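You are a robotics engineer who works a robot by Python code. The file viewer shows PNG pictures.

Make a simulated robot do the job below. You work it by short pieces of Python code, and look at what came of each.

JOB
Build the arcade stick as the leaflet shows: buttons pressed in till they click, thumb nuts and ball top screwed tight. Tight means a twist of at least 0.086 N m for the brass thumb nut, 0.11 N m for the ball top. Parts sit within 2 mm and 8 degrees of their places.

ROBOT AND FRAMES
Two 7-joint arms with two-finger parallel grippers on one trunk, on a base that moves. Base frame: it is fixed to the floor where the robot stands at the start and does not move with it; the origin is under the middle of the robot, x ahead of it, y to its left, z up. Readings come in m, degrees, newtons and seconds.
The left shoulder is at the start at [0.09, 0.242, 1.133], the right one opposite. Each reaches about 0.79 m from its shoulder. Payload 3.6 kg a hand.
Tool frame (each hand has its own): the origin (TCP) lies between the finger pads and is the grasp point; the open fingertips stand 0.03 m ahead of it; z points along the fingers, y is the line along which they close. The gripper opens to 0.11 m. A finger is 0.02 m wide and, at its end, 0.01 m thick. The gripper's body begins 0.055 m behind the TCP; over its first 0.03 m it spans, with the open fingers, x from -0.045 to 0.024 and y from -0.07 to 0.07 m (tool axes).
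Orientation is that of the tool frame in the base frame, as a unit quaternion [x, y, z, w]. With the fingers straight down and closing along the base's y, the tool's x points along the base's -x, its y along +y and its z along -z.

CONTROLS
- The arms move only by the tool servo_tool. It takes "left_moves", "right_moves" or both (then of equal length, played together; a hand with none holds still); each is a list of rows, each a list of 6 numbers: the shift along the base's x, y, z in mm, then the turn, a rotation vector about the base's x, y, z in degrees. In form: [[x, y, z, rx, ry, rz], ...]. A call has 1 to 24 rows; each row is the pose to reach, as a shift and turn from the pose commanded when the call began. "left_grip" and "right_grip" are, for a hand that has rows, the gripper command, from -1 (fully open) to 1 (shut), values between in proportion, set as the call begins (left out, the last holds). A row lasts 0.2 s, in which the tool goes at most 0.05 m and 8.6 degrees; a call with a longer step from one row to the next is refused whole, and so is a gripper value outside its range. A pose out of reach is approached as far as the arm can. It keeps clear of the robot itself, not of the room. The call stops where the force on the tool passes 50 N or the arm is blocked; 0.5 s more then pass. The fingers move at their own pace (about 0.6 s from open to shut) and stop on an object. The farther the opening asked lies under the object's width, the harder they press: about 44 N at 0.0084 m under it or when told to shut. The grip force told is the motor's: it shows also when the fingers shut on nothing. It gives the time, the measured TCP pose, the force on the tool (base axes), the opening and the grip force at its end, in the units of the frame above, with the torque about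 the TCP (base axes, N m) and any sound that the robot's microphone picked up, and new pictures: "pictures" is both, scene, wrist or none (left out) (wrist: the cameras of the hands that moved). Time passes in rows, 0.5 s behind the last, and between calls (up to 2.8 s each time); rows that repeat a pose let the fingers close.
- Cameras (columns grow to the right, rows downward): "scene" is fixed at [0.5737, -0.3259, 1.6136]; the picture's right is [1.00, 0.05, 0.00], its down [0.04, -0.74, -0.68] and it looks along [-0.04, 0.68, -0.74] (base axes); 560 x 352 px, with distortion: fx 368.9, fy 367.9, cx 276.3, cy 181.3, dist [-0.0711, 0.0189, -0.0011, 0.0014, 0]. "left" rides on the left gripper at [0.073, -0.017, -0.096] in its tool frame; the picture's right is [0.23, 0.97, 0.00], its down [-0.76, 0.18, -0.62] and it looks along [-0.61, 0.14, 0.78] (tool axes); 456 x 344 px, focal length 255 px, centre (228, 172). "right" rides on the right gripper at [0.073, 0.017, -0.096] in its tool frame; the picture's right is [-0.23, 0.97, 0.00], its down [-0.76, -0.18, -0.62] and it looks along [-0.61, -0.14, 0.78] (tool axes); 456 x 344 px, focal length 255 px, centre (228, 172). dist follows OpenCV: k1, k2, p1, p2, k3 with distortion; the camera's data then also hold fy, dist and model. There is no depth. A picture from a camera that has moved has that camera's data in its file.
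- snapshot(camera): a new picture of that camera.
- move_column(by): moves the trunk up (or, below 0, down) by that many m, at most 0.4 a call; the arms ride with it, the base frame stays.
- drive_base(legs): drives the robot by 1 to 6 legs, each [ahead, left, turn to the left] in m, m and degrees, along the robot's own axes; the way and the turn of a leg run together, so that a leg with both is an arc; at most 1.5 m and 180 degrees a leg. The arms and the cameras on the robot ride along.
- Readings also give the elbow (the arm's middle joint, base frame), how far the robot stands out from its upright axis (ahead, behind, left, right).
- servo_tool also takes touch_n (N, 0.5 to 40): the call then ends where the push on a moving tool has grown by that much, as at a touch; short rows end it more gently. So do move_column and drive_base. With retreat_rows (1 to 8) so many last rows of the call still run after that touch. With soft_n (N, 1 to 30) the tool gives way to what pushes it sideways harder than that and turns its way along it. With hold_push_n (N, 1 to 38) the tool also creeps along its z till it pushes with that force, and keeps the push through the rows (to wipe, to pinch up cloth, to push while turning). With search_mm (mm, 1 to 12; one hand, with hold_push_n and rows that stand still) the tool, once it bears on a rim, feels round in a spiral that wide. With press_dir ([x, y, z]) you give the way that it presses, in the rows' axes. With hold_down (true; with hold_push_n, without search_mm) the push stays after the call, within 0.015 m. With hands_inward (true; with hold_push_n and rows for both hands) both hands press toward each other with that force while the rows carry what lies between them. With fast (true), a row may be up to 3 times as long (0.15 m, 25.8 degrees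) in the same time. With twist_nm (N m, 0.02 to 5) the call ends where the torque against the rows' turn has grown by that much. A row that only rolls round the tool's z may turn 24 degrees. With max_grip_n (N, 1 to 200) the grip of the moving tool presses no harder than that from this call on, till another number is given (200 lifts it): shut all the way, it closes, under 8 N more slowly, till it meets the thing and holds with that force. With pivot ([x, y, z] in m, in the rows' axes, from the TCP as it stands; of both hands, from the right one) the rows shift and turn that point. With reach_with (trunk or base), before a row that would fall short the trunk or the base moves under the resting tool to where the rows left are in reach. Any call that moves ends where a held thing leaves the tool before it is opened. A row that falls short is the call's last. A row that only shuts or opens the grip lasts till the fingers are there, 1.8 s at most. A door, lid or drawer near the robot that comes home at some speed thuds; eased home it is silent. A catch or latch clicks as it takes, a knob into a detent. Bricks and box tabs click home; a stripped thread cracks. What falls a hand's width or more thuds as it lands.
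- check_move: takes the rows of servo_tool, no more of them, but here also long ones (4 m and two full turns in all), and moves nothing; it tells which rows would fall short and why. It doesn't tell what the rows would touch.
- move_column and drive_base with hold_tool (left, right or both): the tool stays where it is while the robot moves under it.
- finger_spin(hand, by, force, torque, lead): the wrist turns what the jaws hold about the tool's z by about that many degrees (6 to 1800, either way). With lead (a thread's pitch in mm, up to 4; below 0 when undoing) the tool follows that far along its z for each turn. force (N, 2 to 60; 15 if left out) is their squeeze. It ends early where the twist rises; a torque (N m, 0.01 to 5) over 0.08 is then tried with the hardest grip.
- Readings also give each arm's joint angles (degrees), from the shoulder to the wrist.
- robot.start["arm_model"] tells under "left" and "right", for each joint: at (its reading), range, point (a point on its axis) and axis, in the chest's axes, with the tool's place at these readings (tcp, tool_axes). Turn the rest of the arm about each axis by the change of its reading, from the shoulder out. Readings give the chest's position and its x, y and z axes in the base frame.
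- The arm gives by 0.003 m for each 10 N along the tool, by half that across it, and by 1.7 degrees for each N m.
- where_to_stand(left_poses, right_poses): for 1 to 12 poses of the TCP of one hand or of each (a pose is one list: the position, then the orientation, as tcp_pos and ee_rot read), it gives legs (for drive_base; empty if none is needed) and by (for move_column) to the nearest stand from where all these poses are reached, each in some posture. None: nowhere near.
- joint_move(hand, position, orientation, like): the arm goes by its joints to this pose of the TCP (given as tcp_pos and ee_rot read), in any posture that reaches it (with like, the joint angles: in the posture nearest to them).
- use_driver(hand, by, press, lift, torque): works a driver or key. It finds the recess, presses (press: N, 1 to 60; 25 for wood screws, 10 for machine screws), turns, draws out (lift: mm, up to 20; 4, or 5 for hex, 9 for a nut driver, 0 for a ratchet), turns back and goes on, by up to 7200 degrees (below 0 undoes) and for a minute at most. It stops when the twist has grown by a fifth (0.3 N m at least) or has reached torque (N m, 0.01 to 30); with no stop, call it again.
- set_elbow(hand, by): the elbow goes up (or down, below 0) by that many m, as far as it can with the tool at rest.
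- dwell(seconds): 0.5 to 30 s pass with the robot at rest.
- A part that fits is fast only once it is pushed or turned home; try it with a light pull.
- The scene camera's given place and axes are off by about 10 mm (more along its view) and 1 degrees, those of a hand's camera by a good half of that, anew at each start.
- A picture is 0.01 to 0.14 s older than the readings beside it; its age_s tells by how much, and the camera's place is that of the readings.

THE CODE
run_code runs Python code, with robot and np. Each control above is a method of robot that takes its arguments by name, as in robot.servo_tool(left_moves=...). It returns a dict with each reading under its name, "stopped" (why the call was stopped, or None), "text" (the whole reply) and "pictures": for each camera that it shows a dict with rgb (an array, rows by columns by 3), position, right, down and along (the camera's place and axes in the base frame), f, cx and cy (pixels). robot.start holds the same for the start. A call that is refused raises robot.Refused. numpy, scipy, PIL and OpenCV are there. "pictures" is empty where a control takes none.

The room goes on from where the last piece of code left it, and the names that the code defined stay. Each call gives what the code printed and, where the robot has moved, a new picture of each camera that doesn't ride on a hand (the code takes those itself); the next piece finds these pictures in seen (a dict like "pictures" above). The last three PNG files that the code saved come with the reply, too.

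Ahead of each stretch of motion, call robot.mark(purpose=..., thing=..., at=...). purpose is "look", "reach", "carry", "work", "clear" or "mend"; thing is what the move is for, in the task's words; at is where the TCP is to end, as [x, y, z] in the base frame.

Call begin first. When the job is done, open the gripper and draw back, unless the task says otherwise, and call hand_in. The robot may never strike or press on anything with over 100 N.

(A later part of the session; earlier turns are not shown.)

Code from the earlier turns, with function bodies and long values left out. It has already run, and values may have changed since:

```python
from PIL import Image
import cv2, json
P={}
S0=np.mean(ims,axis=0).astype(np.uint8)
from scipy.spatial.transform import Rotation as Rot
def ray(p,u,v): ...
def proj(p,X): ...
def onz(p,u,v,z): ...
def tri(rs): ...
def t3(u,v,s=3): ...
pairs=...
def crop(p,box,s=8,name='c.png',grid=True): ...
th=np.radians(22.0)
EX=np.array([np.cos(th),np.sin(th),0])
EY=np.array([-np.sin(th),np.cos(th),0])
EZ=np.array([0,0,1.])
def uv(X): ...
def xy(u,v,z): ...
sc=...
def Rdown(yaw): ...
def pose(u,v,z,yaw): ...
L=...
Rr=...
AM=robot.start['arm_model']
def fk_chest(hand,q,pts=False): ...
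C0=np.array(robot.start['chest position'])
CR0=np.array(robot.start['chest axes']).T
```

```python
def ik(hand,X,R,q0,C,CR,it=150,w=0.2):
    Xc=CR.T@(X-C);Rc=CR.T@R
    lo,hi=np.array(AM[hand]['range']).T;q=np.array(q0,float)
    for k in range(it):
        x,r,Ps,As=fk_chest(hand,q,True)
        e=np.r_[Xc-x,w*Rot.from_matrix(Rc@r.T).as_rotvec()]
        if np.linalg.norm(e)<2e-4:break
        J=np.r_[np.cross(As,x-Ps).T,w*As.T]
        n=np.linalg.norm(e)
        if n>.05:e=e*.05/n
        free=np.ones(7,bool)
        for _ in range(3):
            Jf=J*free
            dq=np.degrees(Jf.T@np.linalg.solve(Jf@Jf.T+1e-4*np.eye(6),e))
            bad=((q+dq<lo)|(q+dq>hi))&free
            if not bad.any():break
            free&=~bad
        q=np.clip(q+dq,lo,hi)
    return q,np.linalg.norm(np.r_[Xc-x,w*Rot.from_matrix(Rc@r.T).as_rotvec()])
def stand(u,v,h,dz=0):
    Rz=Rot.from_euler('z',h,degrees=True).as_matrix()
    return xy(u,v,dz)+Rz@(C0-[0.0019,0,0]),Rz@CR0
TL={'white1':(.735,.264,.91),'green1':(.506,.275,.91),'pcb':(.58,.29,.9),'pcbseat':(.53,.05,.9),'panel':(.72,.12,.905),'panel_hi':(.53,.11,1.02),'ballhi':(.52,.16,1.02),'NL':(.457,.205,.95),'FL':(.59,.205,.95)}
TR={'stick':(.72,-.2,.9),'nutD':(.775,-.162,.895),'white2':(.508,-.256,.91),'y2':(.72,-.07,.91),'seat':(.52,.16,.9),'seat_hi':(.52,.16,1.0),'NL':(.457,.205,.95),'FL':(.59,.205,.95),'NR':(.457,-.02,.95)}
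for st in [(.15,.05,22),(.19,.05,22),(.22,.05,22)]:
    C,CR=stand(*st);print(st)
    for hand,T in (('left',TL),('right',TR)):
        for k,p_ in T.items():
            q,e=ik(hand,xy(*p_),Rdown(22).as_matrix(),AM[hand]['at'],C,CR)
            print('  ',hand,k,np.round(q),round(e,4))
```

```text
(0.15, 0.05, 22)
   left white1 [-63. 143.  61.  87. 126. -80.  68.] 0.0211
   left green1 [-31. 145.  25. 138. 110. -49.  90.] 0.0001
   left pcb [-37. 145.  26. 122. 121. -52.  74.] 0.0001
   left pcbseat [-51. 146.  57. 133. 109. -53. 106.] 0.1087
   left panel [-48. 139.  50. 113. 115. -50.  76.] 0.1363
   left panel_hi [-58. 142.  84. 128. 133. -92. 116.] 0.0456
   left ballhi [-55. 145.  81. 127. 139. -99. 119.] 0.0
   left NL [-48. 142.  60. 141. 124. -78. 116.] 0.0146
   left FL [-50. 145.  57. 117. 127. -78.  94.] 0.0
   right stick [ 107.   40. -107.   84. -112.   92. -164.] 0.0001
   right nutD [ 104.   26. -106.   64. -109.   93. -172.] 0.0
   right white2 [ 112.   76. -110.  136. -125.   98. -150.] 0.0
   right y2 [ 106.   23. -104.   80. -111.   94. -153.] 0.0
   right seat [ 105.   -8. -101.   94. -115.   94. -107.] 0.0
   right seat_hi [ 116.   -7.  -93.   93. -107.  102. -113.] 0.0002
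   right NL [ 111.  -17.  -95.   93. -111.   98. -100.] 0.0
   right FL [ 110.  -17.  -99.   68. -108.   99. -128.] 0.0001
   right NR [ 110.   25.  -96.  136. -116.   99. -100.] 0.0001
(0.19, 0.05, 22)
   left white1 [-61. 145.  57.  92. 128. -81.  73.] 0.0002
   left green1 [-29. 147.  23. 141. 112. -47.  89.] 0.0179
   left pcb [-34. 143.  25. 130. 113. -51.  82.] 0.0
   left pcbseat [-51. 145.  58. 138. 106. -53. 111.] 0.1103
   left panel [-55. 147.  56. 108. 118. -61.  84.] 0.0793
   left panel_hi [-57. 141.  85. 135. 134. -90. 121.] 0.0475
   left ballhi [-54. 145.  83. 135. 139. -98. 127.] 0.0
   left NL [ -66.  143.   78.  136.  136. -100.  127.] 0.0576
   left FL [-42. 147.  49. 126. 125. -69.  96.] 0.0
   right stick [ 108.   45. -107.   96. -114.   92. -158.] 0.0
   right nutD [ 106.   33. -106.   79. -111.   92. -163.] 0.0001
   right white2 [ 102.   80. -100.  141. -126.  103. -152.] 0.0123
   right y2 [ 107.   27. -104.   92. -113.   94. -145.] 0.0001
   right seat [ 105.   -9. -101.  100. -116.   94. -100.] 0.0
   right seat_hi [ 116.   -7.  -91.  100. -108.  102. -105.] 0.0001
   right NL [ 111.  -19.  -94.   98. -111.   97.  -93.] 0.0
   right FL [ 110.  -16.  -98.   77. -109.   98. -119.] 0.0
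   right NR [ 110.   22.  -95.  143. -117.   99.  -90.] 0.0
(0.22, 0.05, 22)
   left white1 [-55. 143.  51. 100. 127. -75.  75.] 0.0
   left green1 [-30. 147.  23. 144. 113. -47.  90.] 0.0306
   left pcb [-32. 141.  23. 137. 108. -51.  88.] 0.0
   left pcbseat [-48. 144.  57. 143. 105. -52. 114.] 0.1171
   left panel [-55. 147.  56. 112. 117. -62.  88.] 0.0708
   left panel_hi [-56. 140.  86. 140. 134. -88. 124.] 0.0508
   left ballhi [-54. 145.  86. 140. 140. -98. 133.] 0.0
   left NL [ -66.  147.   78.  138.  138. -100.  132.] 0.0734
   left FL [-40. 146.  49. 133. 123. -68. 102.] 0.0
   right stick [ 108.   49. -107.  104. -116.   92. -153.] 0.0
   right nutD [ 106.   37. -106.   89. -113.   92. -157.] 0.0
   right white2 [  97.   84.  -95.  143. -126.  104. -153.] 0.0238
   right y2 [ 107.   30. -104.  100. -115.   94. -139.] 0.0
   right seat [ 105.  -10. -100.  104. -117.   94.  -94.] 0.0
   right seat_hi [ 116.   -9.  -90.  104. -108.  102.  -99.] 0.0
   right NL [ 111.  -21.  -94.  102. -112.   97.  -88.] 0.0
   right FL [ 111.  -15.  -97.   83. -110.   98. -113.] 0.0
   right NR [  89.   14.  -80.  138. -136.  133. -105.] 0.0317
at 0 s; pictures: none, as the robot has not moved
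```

```python
def ik2(hand,X,R,q0,C,CR,n=25):
    lo,hi=np.array(AM[hand]['range']).T;mid=(lo+hi)/2;hw=(hi-lo)/2
    q,e=ik(hand,X,R,q0,C,CR)
    for k in range(n):
        x,r,Ps,As=fk_chest(hand,q,True)
        J=np.r_[np.cross(As,x-Ps).T,0.2*As.T]
        nv=np.linalg.svd(J)[2][-1]
        g=-(((q-mid)/hw)**7/hw)@nv
        if abs(g)<2e-5:break
        q,e=ik(hand,X,R,np.clip(q+nv*np.sign(g)*4,lo,hi),C,CR,it=30)
    return q,e
def path_ik(hand,q,X,R,C,CR,n=8):
    x,r=fk_chest(hand,q);x=CR@x+C;r=CR@r
    rv=Rot.from_matrix(R@r.T).as_rotvec()
    for s in np.linspace(0,1,n+1)[1:]:
        q,e=ik2(hand,x+(X-x)*s,Rot.from_rotvec(rv*s).as_matrix()@r,q,C,CR,n=4)
    return q,e
for st in [(.19,.05,22,0),(.22,.05,22,.1),(.22,.05,22,.2)]:
    C,CR=stand(*st);print(st)
    for hand,T in (('left',TL),('right',TR)):
        for k,p_ in T.items():
            q,e=path_ik(hand,AM[hand]['at'],xy(*p_),Rdown(22).as_matrix(),C,CR)
            print('  ',hand,k,np.round(q),round(e,4),uv(CR@fk_chest(hand,q,True)[2][3]+C))
for nm,(l,r_) in {'L':([pose(*p_,22) for p_ in TL.values()],None),'R':(None,[pose(*p_,22) for p_ in TR.values()]),'LR':([pose(*p_,22) for p_ in TL.values()],[pose(*p_,22) for p_ in TR.values()])}.items():
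    kw={}
    if l:kw['left_poses']=l
    if r_:kw['right_poses']=r_
    print(nm,robot.where_to_stand(**kw)['text'])
```

```text
(0.19, 0.05, 22, 0)
   left white1 [-62. 144.  59.  92. 127. -82.  73.] 0.0 [0.5383 0.453  1.1971]
   left green1 [-49. 126.  48. 142. 113. -79. 104.] 0.0141 [0.4616 0.5311 1.2145]
   left pcb [-45. 131.  40. 130. 112. -69.  90.] 0.0 [0.4712 0.5143 1.2373]
   left pcbseat [-47. 136.  54. 144. 104. -50. 106.] 0.1427 [0.4897 0.4923 1.2458]
   left panel [-56. 144.  58. 110. 116. -61.  84.] 0.0872 [0.5311 0.4533 1.221 ]
   left panel_hi [-37. 137.  67. 139. 134. -71. 106.] 0.0712 [0.4706 0.4817 1.2901]
   left ballhi [-38. 138.  67. 139. 137. -79. 110.] 0.0309 [0.4751 0.4788 1.288 ]
   left NL [ -66.  142.   78.  139.  134. -100.  129.] 0.049 [0.5357 0.461  1.1858]
   left FL [-49. 142.  58. 126. 124. -78. 102.] 0.0 [0.5133 0.4617 1.2497]
   right stick [ 111.   45. -112.   96. -111.   89. -157.] 0.0 [ 0.5173 -0.3931  1.1639]
   right nutD [ 108.   32. -110.   79. -107.   89. -162.] 0.0 [ 0.5555 -0.3368  1.1561]
   right white2 [ 102.   81.  -99.  142. -127.  103. -151.] 0.0075 [ 0.3558 -0.4966  1.1294]
   right y2 [ 110.   26. -108.   92. -109.   90. -143.] 0.0 [ 0.568  -0.3067  1.1683]
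   right seat [ 105.   -9. -101.  100. -116.   94. -100.] 0.0 [ 0.5817 -0.1168  1.1481]
   right seat_hi [ 119.   -8.  -94.  100. -103.   97. -104.] 0.0 [ 0.5688 -0.1229  1.2268]
   right NL [ 111.  -19.  -94.   98. -111.   97.  -93.] 0.0 [ 0.5591 -0.0627  1.1808]
   right FL [ 110.  -16.  -98.   77. -109.   99. -119.] 0.0 [ 0.568  -0.0815  1.1745]
   right NR [ 116.   21. -100.  143. -112.   91.  -87.] 0.0 [ 0.5707 -0.2777  1.2066]
(0.22, 0.05, 22, 0.1)
   left white1 [-60. 140.  42. 105. 109. -53.  71.] 0.0405 [0.5531 0.4766 1.2928]
   left green1 [-63. 133.  35. 143.  77. -66. 119.] 0.0045 [0.5321 0.5065 1.2701]
   left pcb [-59. 137.  32. 130.  86. -55. 101.] 0.0 [0.5394 0.4936 1.2918]
   left pcbseat [-55. 137.  43. 144.  82. -42. 112.] 0.1648 [0.5387 0.4884 1.3099]
   left panel [-63. 144.  51. 113. 101. -49.  87.] 0.1003 [0.5692 0.4551 1.2871]
   left panel_hi [-47. 138.  57. 144. 109. -60. 114.] 0.0827 [0.5294 0.4792 1.3501]
   left ballhi [-50. 142.  58. 144. 110. -69. 120.] 0.0371 [0.5443 0.4645 1.3433]
   left NL [-66. 146.  49. 144.  97. -70. 126.] 0.0407 [0.5752 0.4487 1.2758]
   left FL [-52. 139.  42. 134.  98. -57. 102.] 0.0379 [0.5386 0.4822 1.3246]
   right stick [  98.   46. -113.   99. -118.   78. -147.] 0.0001 [ 0.545  -0.3968  1.2103]
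   right nutD [  98.   33. -112.   82. -112.   77. -152.] 0.0001 [ 0.5823 -0.342   1.2048]
   right white2 [  77.   81. -100.  143. -146.   87. -139.] 0.0001 [ 0.378  -0.4962  1.196 ]
   right y2 [ 100.   26. -112.   95. -116.   79. -133.] 0.0 [ 0.5992 -0.3072  1.2138]
   right seat [  89.  -10. -107.   99. -132.   93.  -95.] 0.0 [ 0.6008 -0.1092  1.1594]
   right seat_hi [ 104.  -10.  -99.  104. -119.   96.  -95.] 0.0 [ 0.6103 -0.1104  1.2403]
   right NL [  91.  -21. -102.   99. -132.  101.  -90.] 0.0 [ 0.5826 -0.0533  1.176 ]
   right FL [  94.  -16. -101.   80. -124.   96. -112.] 0.0 [ 0.5973 -0.0796  1.1922]
   right NR [ 105.   13. -117.  143. -134.   85.  -72.] 0.0 [ 0.618  -0.2384  1.2409]
(0.22, 0.05, 22, 0.2)
   left white1 [-60. 138.  29. 108.  95. -33.  70.] 0.1047 [0.546  0.4873 1.3867]
   left green1 [-53. 120.   9. 139.  55. -39. 100.] 0.0945 [0.4658 0.5576 1.378 ]
   left pcb [-65. 136.  23. 123.  68. -37.  99.] 0.0489 [0.5399 0.4995 1.3609]
   left pcbseat [-64. 140.  37. 136.  67. -35. 113.] 0.1913 [0.5571 0.4761 1.3751]
   left panel [-58. 140.  35. 118.  87. -31.  85.] 0.1824 [0.5497 0.4791 1.3986]
   left panel_hi [-57. 143.  45. 141.  86. -50. 116.] 0.0952 [0.5575 0.4639 1.4102]
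   left ballhi [-66. 143.  49. 141.  86. -63. 123.] 0.0431 [0.5692 0.4588 1.3743]
   left NL [-66. 138.  27. 144.  59. -49. 124.] 0.0686 [0.5477 0.4905 1.3611]
   left FL [-64. 143.  35. 127.  80. -46. 105.] 0.0511 [0.5657 0.464  1.3746]
   right stick [  86.   39. -114.   86. -119.   66. -145.] 0.0 [ 0.5542 -0.3705  1.2551]
   right nutD [  85.   27. -113.   68. -111.   67. -153.] 0.0 [ 0.5839 -0.3112  1.2432]
   right white2 [  67.   71. -107.  129. -154.   73. -129.] 0.0 [ 0.4078 -0.4794  1.2545]
   right y2 [  87.   22. -113.   83. -121.   71. -133.] 0.0002 [ 0.5945 -0.2859  1.2468]
   right seat [  75.  -11. -113.   86. -141.   86.  -98.] 0.0 [ 0.5726 -0.1068  1.1892]
   right seat_hi [  89.  -10. -107.   99. -132.   93.  -95.] 0.0 [ 0.6008 -0.1092  1.2594]
   right NL [  76.  -21. -111.   90. -142.   95.  -92.] 0.0 [ 0.5597 -0.0578  1.2046]
   right FL [  81.  -18. -106.   70. -132.   89. -113.] 0.0 [ 0.5754 -0.0717  1.2237]
   right NR [  90.   13. -127.  132. -151.   83.  -74.] 0.0 [ 0.608  -0.2387  1.2549]
L legs: [[0.0, 0.075, 0.0]]
by: -0.2
R legs: [[0.075, 0.075, 0.0], [0.0, 0.0, 30.0]]
by: -0.2
LR legs: [[0.15, 0.075, 0.0], [0.0, 0.0, 30.0]]
by: 0.1
at 0 s; pictures: scene
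```

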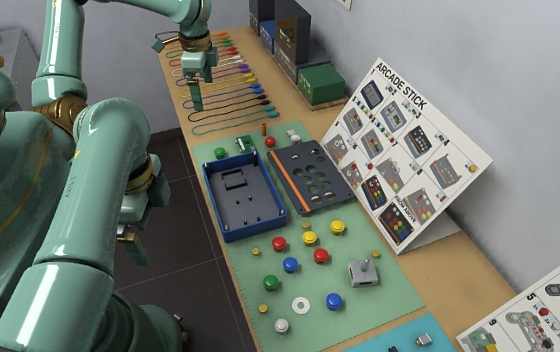

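```python
r0=robot.start
def chk(hand,ps,us,vs,yaw=0):
    X0=np.array(r0[hand+'_tcp_pos'])
    rows=[list((np.array([p_[0]-us,p_[1]-vs,p_[2]])-X0)*1000)+[0,0,yaw] for p_ in ps]
    return robot.check_move(**{hand+'_moves':rows})['text']
for us,vs in [(.16,.05),(.19,.05)]:
    print(us,vs)
    for k,p_ in TR.items():
        print('  ',k,chk('right',[(p_[0],p_[1],1.03),p_],us,vs).replace('\n',' | ')[:330])
C,CR=stand(.17,.05,22)
for k,p_ in TL.items():
    q,e=ik2('left',xy(*p_),Rdown(22).as_matrix(),[115,30,100,100,105,-100,120],C,CR)
    print(k,np.round(q),round(e,4),uv(CR@fk_chest('left',q,True)[2][3]+C))
```

```text
0.16 0.05
   stick every row is in reach
   nutD right hand would fall short: row 1 (row 1: joint 7 at its end (1 is at the shoulder); short by 0.012 m and 1.0 degrees; another posture of the arm reaches the last pose; with reach_with the robot looks for a place from which the rows are in reach)
   white2 every row is in reach
   y2 every row is in reach
   seat every row is in reach
   seat_hi every row is in reach
   NL every row is in reach
   FL every row is in reach
   NR right hand would fall short: row 2 (row 2: the arm would meet the robot's body; short by 0.041 m and 0.0 degrees; the last pose is in reach with the trunk moved by -0.1 m; with reach_with the robot looks for a place from which the rows are in reach)
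0.19 0.05
   stick every row is in reach
   nutD every row is in reach
   white2 right hand would fall short: row 2 (row 2: joint 4 at its end (1 is at the shoulder); short by 0.081 m and 0.0 degrees; the last pose is in reach with the trunk moved by 0.05 m; with reach_with the robot looks for a place from which the rows are in reach)
   y2 every row is in reach
   seat every row is in reach
   seat_hi every row is in reach
   NL every row is in reach
   FL every row is in reach
   NR right hand would fall short: row 1, 2 (row 1: the arm would meet the robot's body; short by 0.012 m and 0.0 degrees; the last pose is in reach with the trunk moved by 0.15 m; with reach_with the robot looks for a place from which the rows are in reach)
white1 [123. -23. 140.  73.  33.  81. 125.] 0.0393 [0.5401 0.1858 1.2215]
green1 [148. -12. 146. 144.  71.  56.  60.] 0.0886 [0.4873 0.2415 1.3414]
pcb [140. -17. 147. 122.  57.  60.  86.] 0.0719 [0.5096 0.2165 1.3051]
pcbseat [138. -13. 147. 143.  65.  89.  43.] 0.2607 [0.5196 0.2339 1.2966]
panel [101. -23. 147.  11.  -7. 118. 157.] 0.0793 [0.5513 0.183  1.1062]
panel_hi [165. -20. 146. 144.  47.  84.  71.] 0.2017 [0.4133 0.2008 1.3905]
ballhi [163. -21. 141. 144.  44.  84.  69.] 0.173 [0.4182 0.1972 1.3861]
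NL [170.  63. 139. 144. 164.  -4. -44.] 0.2186 [0.323  0.578  1.2396]
FL [145. -19. 147. 117.  45.  78.  91.] 0.1281 [0.4932 0.2049 1.3221]
at 0 s; pictures: scene
```

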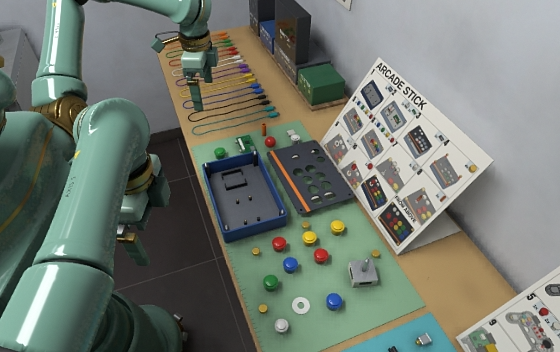

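```python
rng=np.random.default_rng(0)
C,CR=stand(.15,.05,22)
def allik(hand,X,R,C,CR,n=40):
    lo,hi=np.array(AM[hand]['range']).T;out=[]
    for i in range(n):
        q,e=ik(hand,X,R,rng.uniform(lo,hi),C,CR,it=80)
        if e<5e-4:
            q,e=ik2(hand,X,R,q,C,CR)
            if e<5e-4 and not any(np.abs(q-o).max()<20 for o in out): out.append(q)
    return out
for k in ['pcb','pcbseat']:
    for q in allik('left',xy(*TL[k]),Rdown(22).as_matrix(),C,CR):
        lo,hi=np.array(AM['left']['range']).T
        print(k,np.round(q),round(min((q-lo).min(),(hi-q).min())),uv(CR@fk_chest('left',q,True)[2][3]+C))
```

```text
pcb [ -47.  134.   42.  122. -102.   69. -135.] 13 [0.446  0.5013 1.2359]
pcb [ 109.   56. -107.  122. -120.   94. -143.] 22 [0.4352 0.5335 1.1498]
pcb [-47. 134.  42. 122. 116. -69.  83.] 13 [0.4462 0.5007 1.2368]
pcb [  96.   57.  -92.  122.  116. -104.   97.] 22 [0.4306 0.5369 1.1137]
pcbseat [ 109.   12. -105.  113. -115.   89. -107.] 31 [0.5475 0.3291 1.1653]
pcbseat [ 105.   13. -102.  113.  117.  -94.  128.] 31 [0.5482 0.333  1.1485]
at 0 s; pictures: none, as the robot has not moved
```

```python
def short(t): 
    return 'ok' if 'every row' in t else t[t.find('(')+1:t.find('(')+75]
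for us,vs in [(.12,.05),(.135,.05),(.15,.05),(.135,.09)]:
    print(us,vs)
    for k in ['nutD','NR','white2','FL']:
        p_=TR[k]
        print('  ',k,[(y,short(chk('right',[(p_[0],p_[1],1.0),p_],us,vs,y))) for y in (-60,-30,0,30,60,90)])
qa=np.array(AM['left']['at'])
C,CR=stand(.135,.05,22)
qb,e=ik('left',xy(.55,.29,1.05),Rdown(22).as_matrix(),[96,57,-92,122,116,-104,97],C,CR);print(qb,e)
for s in np.linspace(0,1,9):
    x,r=fk_chest('left',qa+(qb-qa)*s);print(uv(CR@x+C),(CR@r)[:,2])
```

```text
0.12 0.05
   nutD [(-60, 'ok'), (-30, 'ok'), (0, 'row 1: joint 7 at its end (1 is at the shoulder); short by 0.048 m and 1.0'), (30, 'row 1: joint 7 at its end (1 is at the shoulder); short by 0.15 m and 12.0'), (60, 'row 1: joint 7 at its end (1 is at the shoulder); short by 0.213 m and 32.'), (90, 'row 1: joint 7 at its end (1 is at the shoulder); short by 0.25 m and 57.0')]
   NR [(-60, 'ok'), (-30, 'ok'), (0, 'ok'), (30, 'ok'), (60, 'ok'), (90, 'row 1: joint 7 at its end (1 is at the shoulder); short by 0.043 m and 27.')]
   white2 [(-60, 'ok'), (-30, 'ok'), (0, 'ok'), (30, 'row 1: joint 3, 7 at its end (1 is at the shoulder); short by 0.044 m and '), (60, 'row 1: joint 7 at its end (1 is at the shoulder); short by 0.129 m and 22.'), (90, 'row 1: joint 7 at its end (1 is at the shoulder); short by 0.175 m and 46.')]
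   FL [(-60, 'ok'), (-30, 'ok'), (0, 'ok'), (30, 'ok'), (60, 'row 1: joint 7 at its end (1 is at the shoulder); short by 0.058 m and 16.'), (90, 'row 1: joint 7 at its end (1 is at the shoulder); short by 0.102 m and 42.')]
0.135 0.05
   nutD [(-60, 'ok'), (-30, 'ok'), (0, 'row 1: joint 7 at its end (1 is at the shoulder); short by 0.033 m and 0.0'), (30, 'row 1: joint 7 at its end (1 is at the shoulder); short by 0.142 m and 12.'), (60, 'row 1: joint 7 at its end (1 is at the shoulder); short by 0.201 m and 32.'), (90, 'row 1: joint 7 at its end (1 is at the shoulder); short by 0.24 m and 56.0')]
   NR [(-60, 'ok'), (-30, 'ok'), (0, 'ok'), (30, 'ok'), (60, 'ok'), (90, 'row 1: joint 7 at its end (1 is at the shoulder); short by 0.034 m and 23.')]
   white2 [(-60, 'ok'), (-30, 'ok'), (0, 'ok'), (30, 'row 1: joint 3, 7 at its end (1 is at the shoulder); short by 0.037 m and '), (60, 'row 1: joint 7 at its end (1 is at the shoulder); short by 0.122 m and 21.'), (90, 'row 1: joint 7 at its end (1 is at the shoulder); short by 0.171 m and 46.')]
   FL [(-60, 'ok'), (-30, 'ok'), (0, 'ok'), (30, 'ok'), (60, 'row 1: joint 7 at its end (1 is at the shoulder); short by 0.05 m and 14.0'), (90, 'row 1: joint 7 at its end (1 is at the shoulder); short by 0.096 m and 41.')]
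0.15 0.05
   nutD [(-60, 'ok'), (-30, 'ok'), (0, 'row 1: joint 7 at its end (1 is at the shoulder); short by 0.016 m and 0.0'), (30, 'row 1: joint 7 at its end (1 is at the shoulder); short by 0.128 m and 11.'), (60, 'row 1: joint 7 at its end (1 is at the shoulder); short by 0.193 m and 31.'), (90, 'row 1: joint 7 at its end (1 is at the shoulder); short by 0.23 m and 56.0')]
   NR [(-60, 'ok'), (-30, 'ok'), (0, 'ok'), (30, 'ok'), (60, 'ok'), (90, 'row 1: joint 7 at its end (1 is at the shoulder); short by 0.036 m and 21.')]
   white2 [(-60, 'ok'), (-30, 'ok'), (0, 'ok'), (30, 'row 1: joint 3, 7 at its end (1 is at the shoulder); short by 0.034 m and '), (60, 'row 1: joint 7 at its end (1 is at the shoulder); short by 0.119 m and 21.'), (90, 'row 1: joint 7 at its end (1 is at the shoulder); short by 0.167 m and 45.')]
   FL [(-60, 'ok'), (-30, 'ok'), (0, 'ok'), (30, 'ok'), (60, 'row 1: joint 7 at its end (1 is at the shoulder); short by 0.04 m and 12.0'), (90, 'row 1: joint 7 at its end (1 is at the shoulder); short by 0.088 m and 39.')]
0.135 0.09
   nutD [(-60, 'ok'), (-30, 'ok'), (0, 'row 1: joint 7 at its end (1 is at the shoulder); short by 0.052 m and 0.0'), (30, 'row 1: joint 7 at its end (1 is at the shoulder); short by 0.159 m and 12.'), (60, 'row 1: joint 7 at its end (1 is at the shoulder); short by 0.222 m and 33.'), (90, 'row 1: joint 7 at its end (1 is at the shoulder); short by 0.258 m and 57.')]
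   NR [(-60, 'ok'), (-30, 'ok'), (0, 'ok'), (30, 'ok'), (60, 'ok'), (90, 'row 1: joint 7 at its end (1 is at the shoulder); short by 0.052 m and 27.')]
   white2 [(-60, 'ok'), (-30, 'ok'), (0, 'ok'), (30, 'row 1: joint 3, 7 at its end (1 is at the shoulder); short by 0.072 m and '), (60, 'row 1: joint 7 at its end (1 is at the shoulder); short by 0.151 m and 23.'), (90, 'row 1: joint 7 at its end (1 is at the shoulder); short by 0.199 m and 48.')]
   FL [(-60, 'ok'), (-30, 'ok'), (0, 'ok'), (30, 'ok'), (60, 'row 1: joint 7 at its end (1 is at the shoulder); short by 0.04 m and 13.0'), (90, 'row 1: joint 7 at its end (1 is at the shoulder); short by 0.083 m and 40.')]
[ 119.7114   57.2942  -90.4096  121.6975  147.6813 -120.5173  106.6677] 2.5279976972554295e-05
[0.4806 0.4848 1.105 ] [ 0.0016  0.0015 -1.    ]
[0.4708 0.4923 1.0812] [ 0.073  -0.1078 -0.9914]
[0.4728 0.4821 1.0555] [ 0.1229 -0.2125 -0.9694]
[0.4842 0.4574 1.0348] [ 0.1415 -0.2985 -0.9438]
[0.5005 0.4229 1.0227] [ 0.1273 -0.3507 -0.9277]
[0.5172 0.384  1.02  ] [ 0.0893 -0.3547 -0.9306]
[0.5312 0.3458 1.025 ] [ 0.0438 -0.2992 -0.9531]
[0.5417 0.3133 1.0354] [ 0.0095 -0.1794 -0.9837]
[0.55 0.29 1.05] [ 0.      0.0001 -1.    ]
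at 0 s; pictures: scene
```

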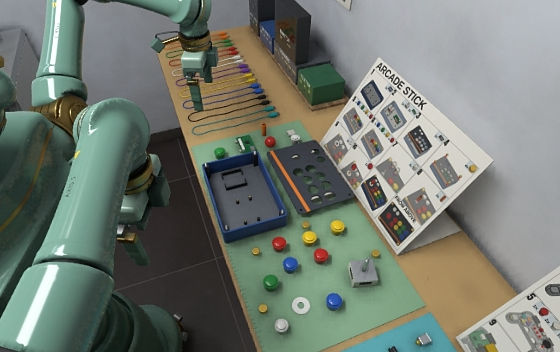

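```python
import pickle
LOG=[]   # pictures with tool pose
ST={'r':robot.start}
def store(c,p,r,tag):
    d=dict(p);d['cam']=c;d['tag']=tag
    if c!='scene':
        d['tcp']=np.array(r[c+'_tcp_pos']);d['q']=np.array(r[c+'_ee_rot']);d['open']=r[c+'_opening']
    LOG.append(d);return len(LOG)-1
for c in ['scene','left','right']: store(c,P[c],robot.start,'start')
LOG[0]['rgb']=S0
def snap(c,tag='',n=3,s=3,save=True):
    ims=[]
    for i in range(n):
        r=robot.snapshot(camera=c);p=r['pictures'][c];ims.append(p['rgb'].astype(float))
    p=dict(p);p['rgb']=np.round(np.mean(ims,0)).astype(np.uint8)
    rr=r if (c=='scene' or c+'_tcp_pos' in r) else ST['r']
    i=store(c,p,rr,tag)
    if save:
        im=Image.fromarray(p['rgb']);im.resize((im.width*s,im.height*s),Image.BICUBIC).save(f'{c}_{i}.png')
    print('pic',i,c,tag);return i
print(robot.snapshot(camera='left').keys())
robot.mark(purpose='reach',thing='stick unit',at=list(xy(.497,.062,1.12)))
r=robot.drive_base(legs=[[0.1365,0.0788,22.3]]);ST['r']=r
print(r['text'])
snap('left','drv');snap('right','drv')
```

```text
dict_keys(['stopped', 'text', 'taken', 'pictures'])
time_s: 2.5
left_tcp_pos: [0.278, 0.6381, 1.1035]
left_ee_rot: [-0.191, 0.982, 0.001, 0.0]
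left_contact_force: [-0.1, 0.4, 0.0]
left_moment: [0.0, -0.01, 0.02]
left_opening: 0.1099
left_gripper_force: 0.0
left_joint angles: [27.9, 127.3, -10.3, 117.8, 155.9, -98.2, 46.1]
left_elbow: [-0.0073, 0.586, 1.3201]
right_tcp_pos: [0.4363, 0.2451, 1.1214]
right_ee_rot: [-0.19, 0.982, 0.0, -0.001]
right_contact_force: [-1.3, -0.2, -0.1]
right_moment: [0.02, 0.0, 0.0]
right_opening: 0.1098
right_gripper_force: 0.0
right_joint angles: [129.0, 11.4, -82.9, 107.1, -98.0, 114.3, -119.5]
right_elbow: [0.5594, -0.02, 1.2804]
trunk travel left (down, up): [-0.25, 0.513]
robot x, y, heading: [0.1213, 0.1039, 21.8]
stands out: [0.434, 0.297, 0.568, 0.33]
chest position: [0.1843, 0.1311, 1.1364]
chest axes: [[0.9096, 0.3659, -0.1966], [-0.3733, 0.9277, -0.0005], [0.1822, 0.0738, 0.9805]]
pic 3 left drv
pic 4 right drv
at 3 s; pictures: scene, left_3.png, right_4.png
```

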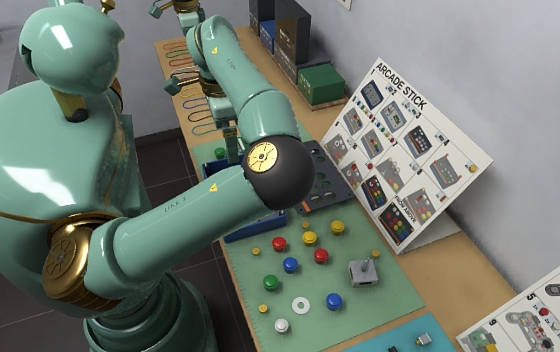

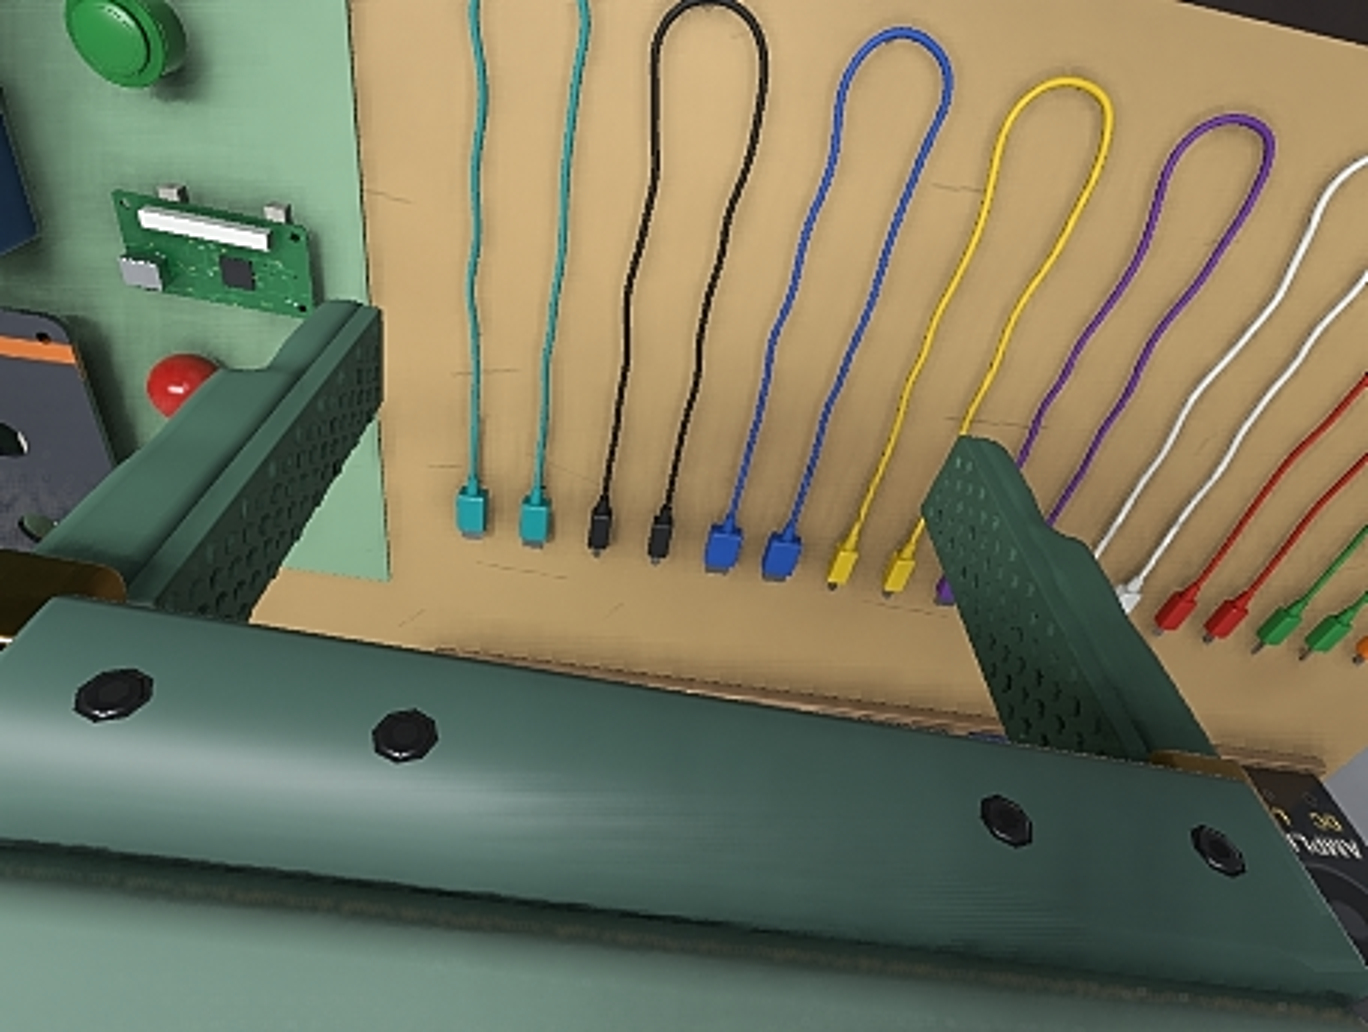

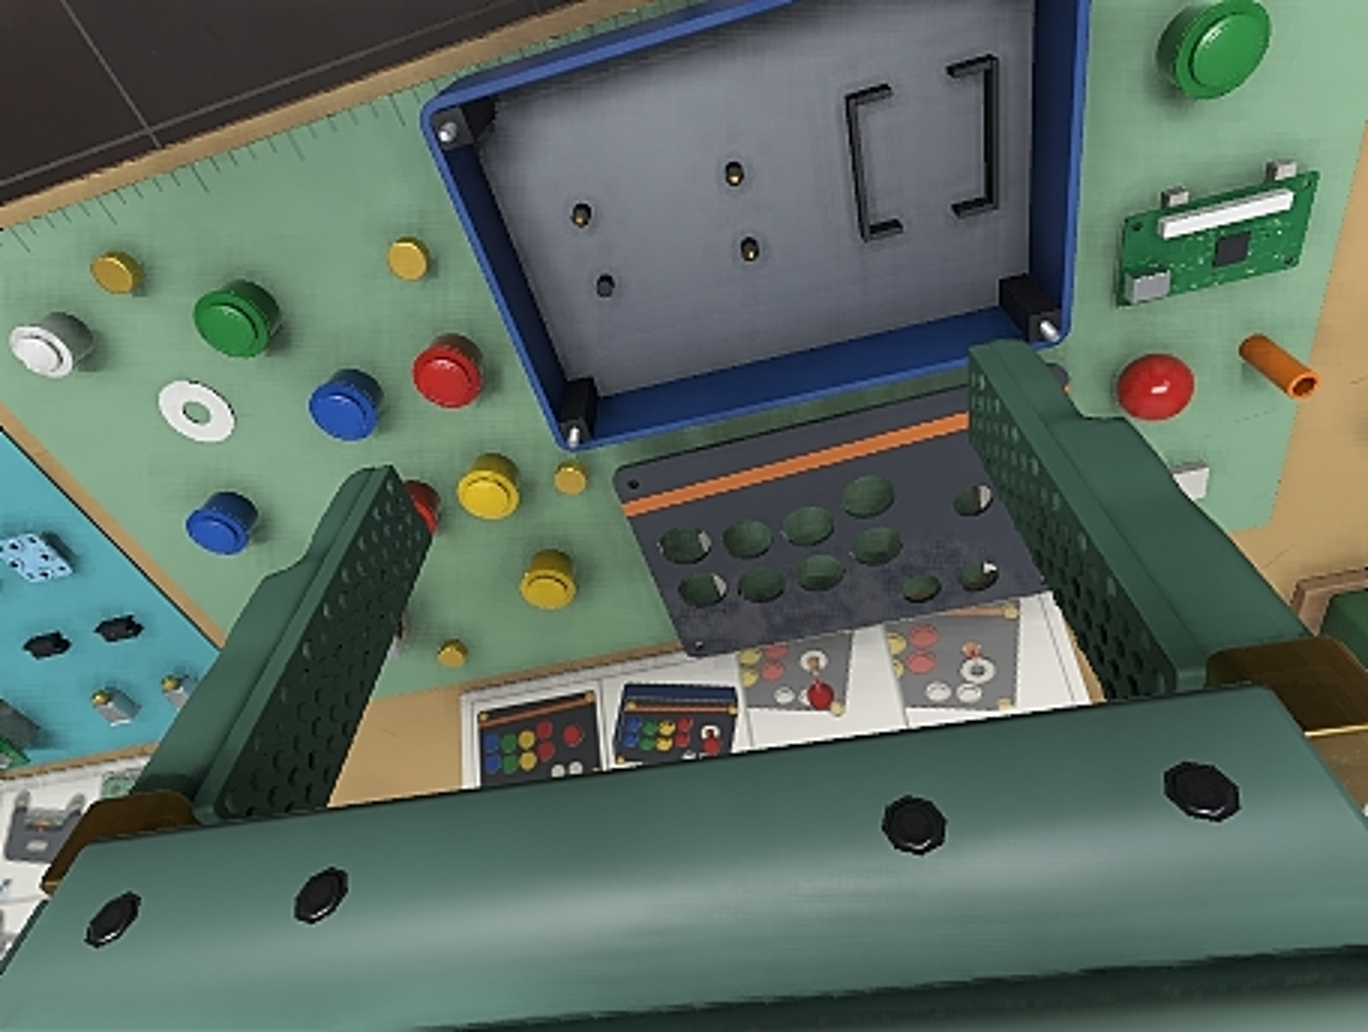

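```python
for d in LOG[1:]:
    Rt=Rot.from_quat(d['q']).as_matrix()
    print(d['cam'],Rt.T@(d['position']-d['tcp']),Rt.T@d['right'],Rt.T@d['down'],Rt.T@d['along'],d['f'])
crop(LOG[4],(130,0,370,160),6,'a.png');crop(LOG[4],(0,70,200,230),7,'b.png');crop(LOG[4],(195,100,370,240),8,'c.png')
```

```text
left [ 0.072  -0.0172 -0.0976] [ 0.2289  0.9734 -0.0014] [-0.7608  0.178  -0.6241] [-0.6073  0.1438  0.7813] 255.3
right [ 0.0748  0.0196 -0.0973] [-0.2254  0.9744 -0.0005] [-0.7614 -0.1765 -0.6239] [-0.6079 -0.1401  0.7816] 255.3
left [ 0.0737 -0.0183 -0.0986] [0.2267 0.974  0.0011] [-0.7614  0.1779 -0.6235] [-0.6073  0.1405  0.7818] 255.3
right [ 0.0724  0.0184 -0.0963] [-0.2256  0.9743  0.0005] [-0.7621 -0.1762 -0.623 ] [-0.6069 -0.1409  0.7823] 255.3
at 3 s; pictures: a.png, b.png, c.png
```

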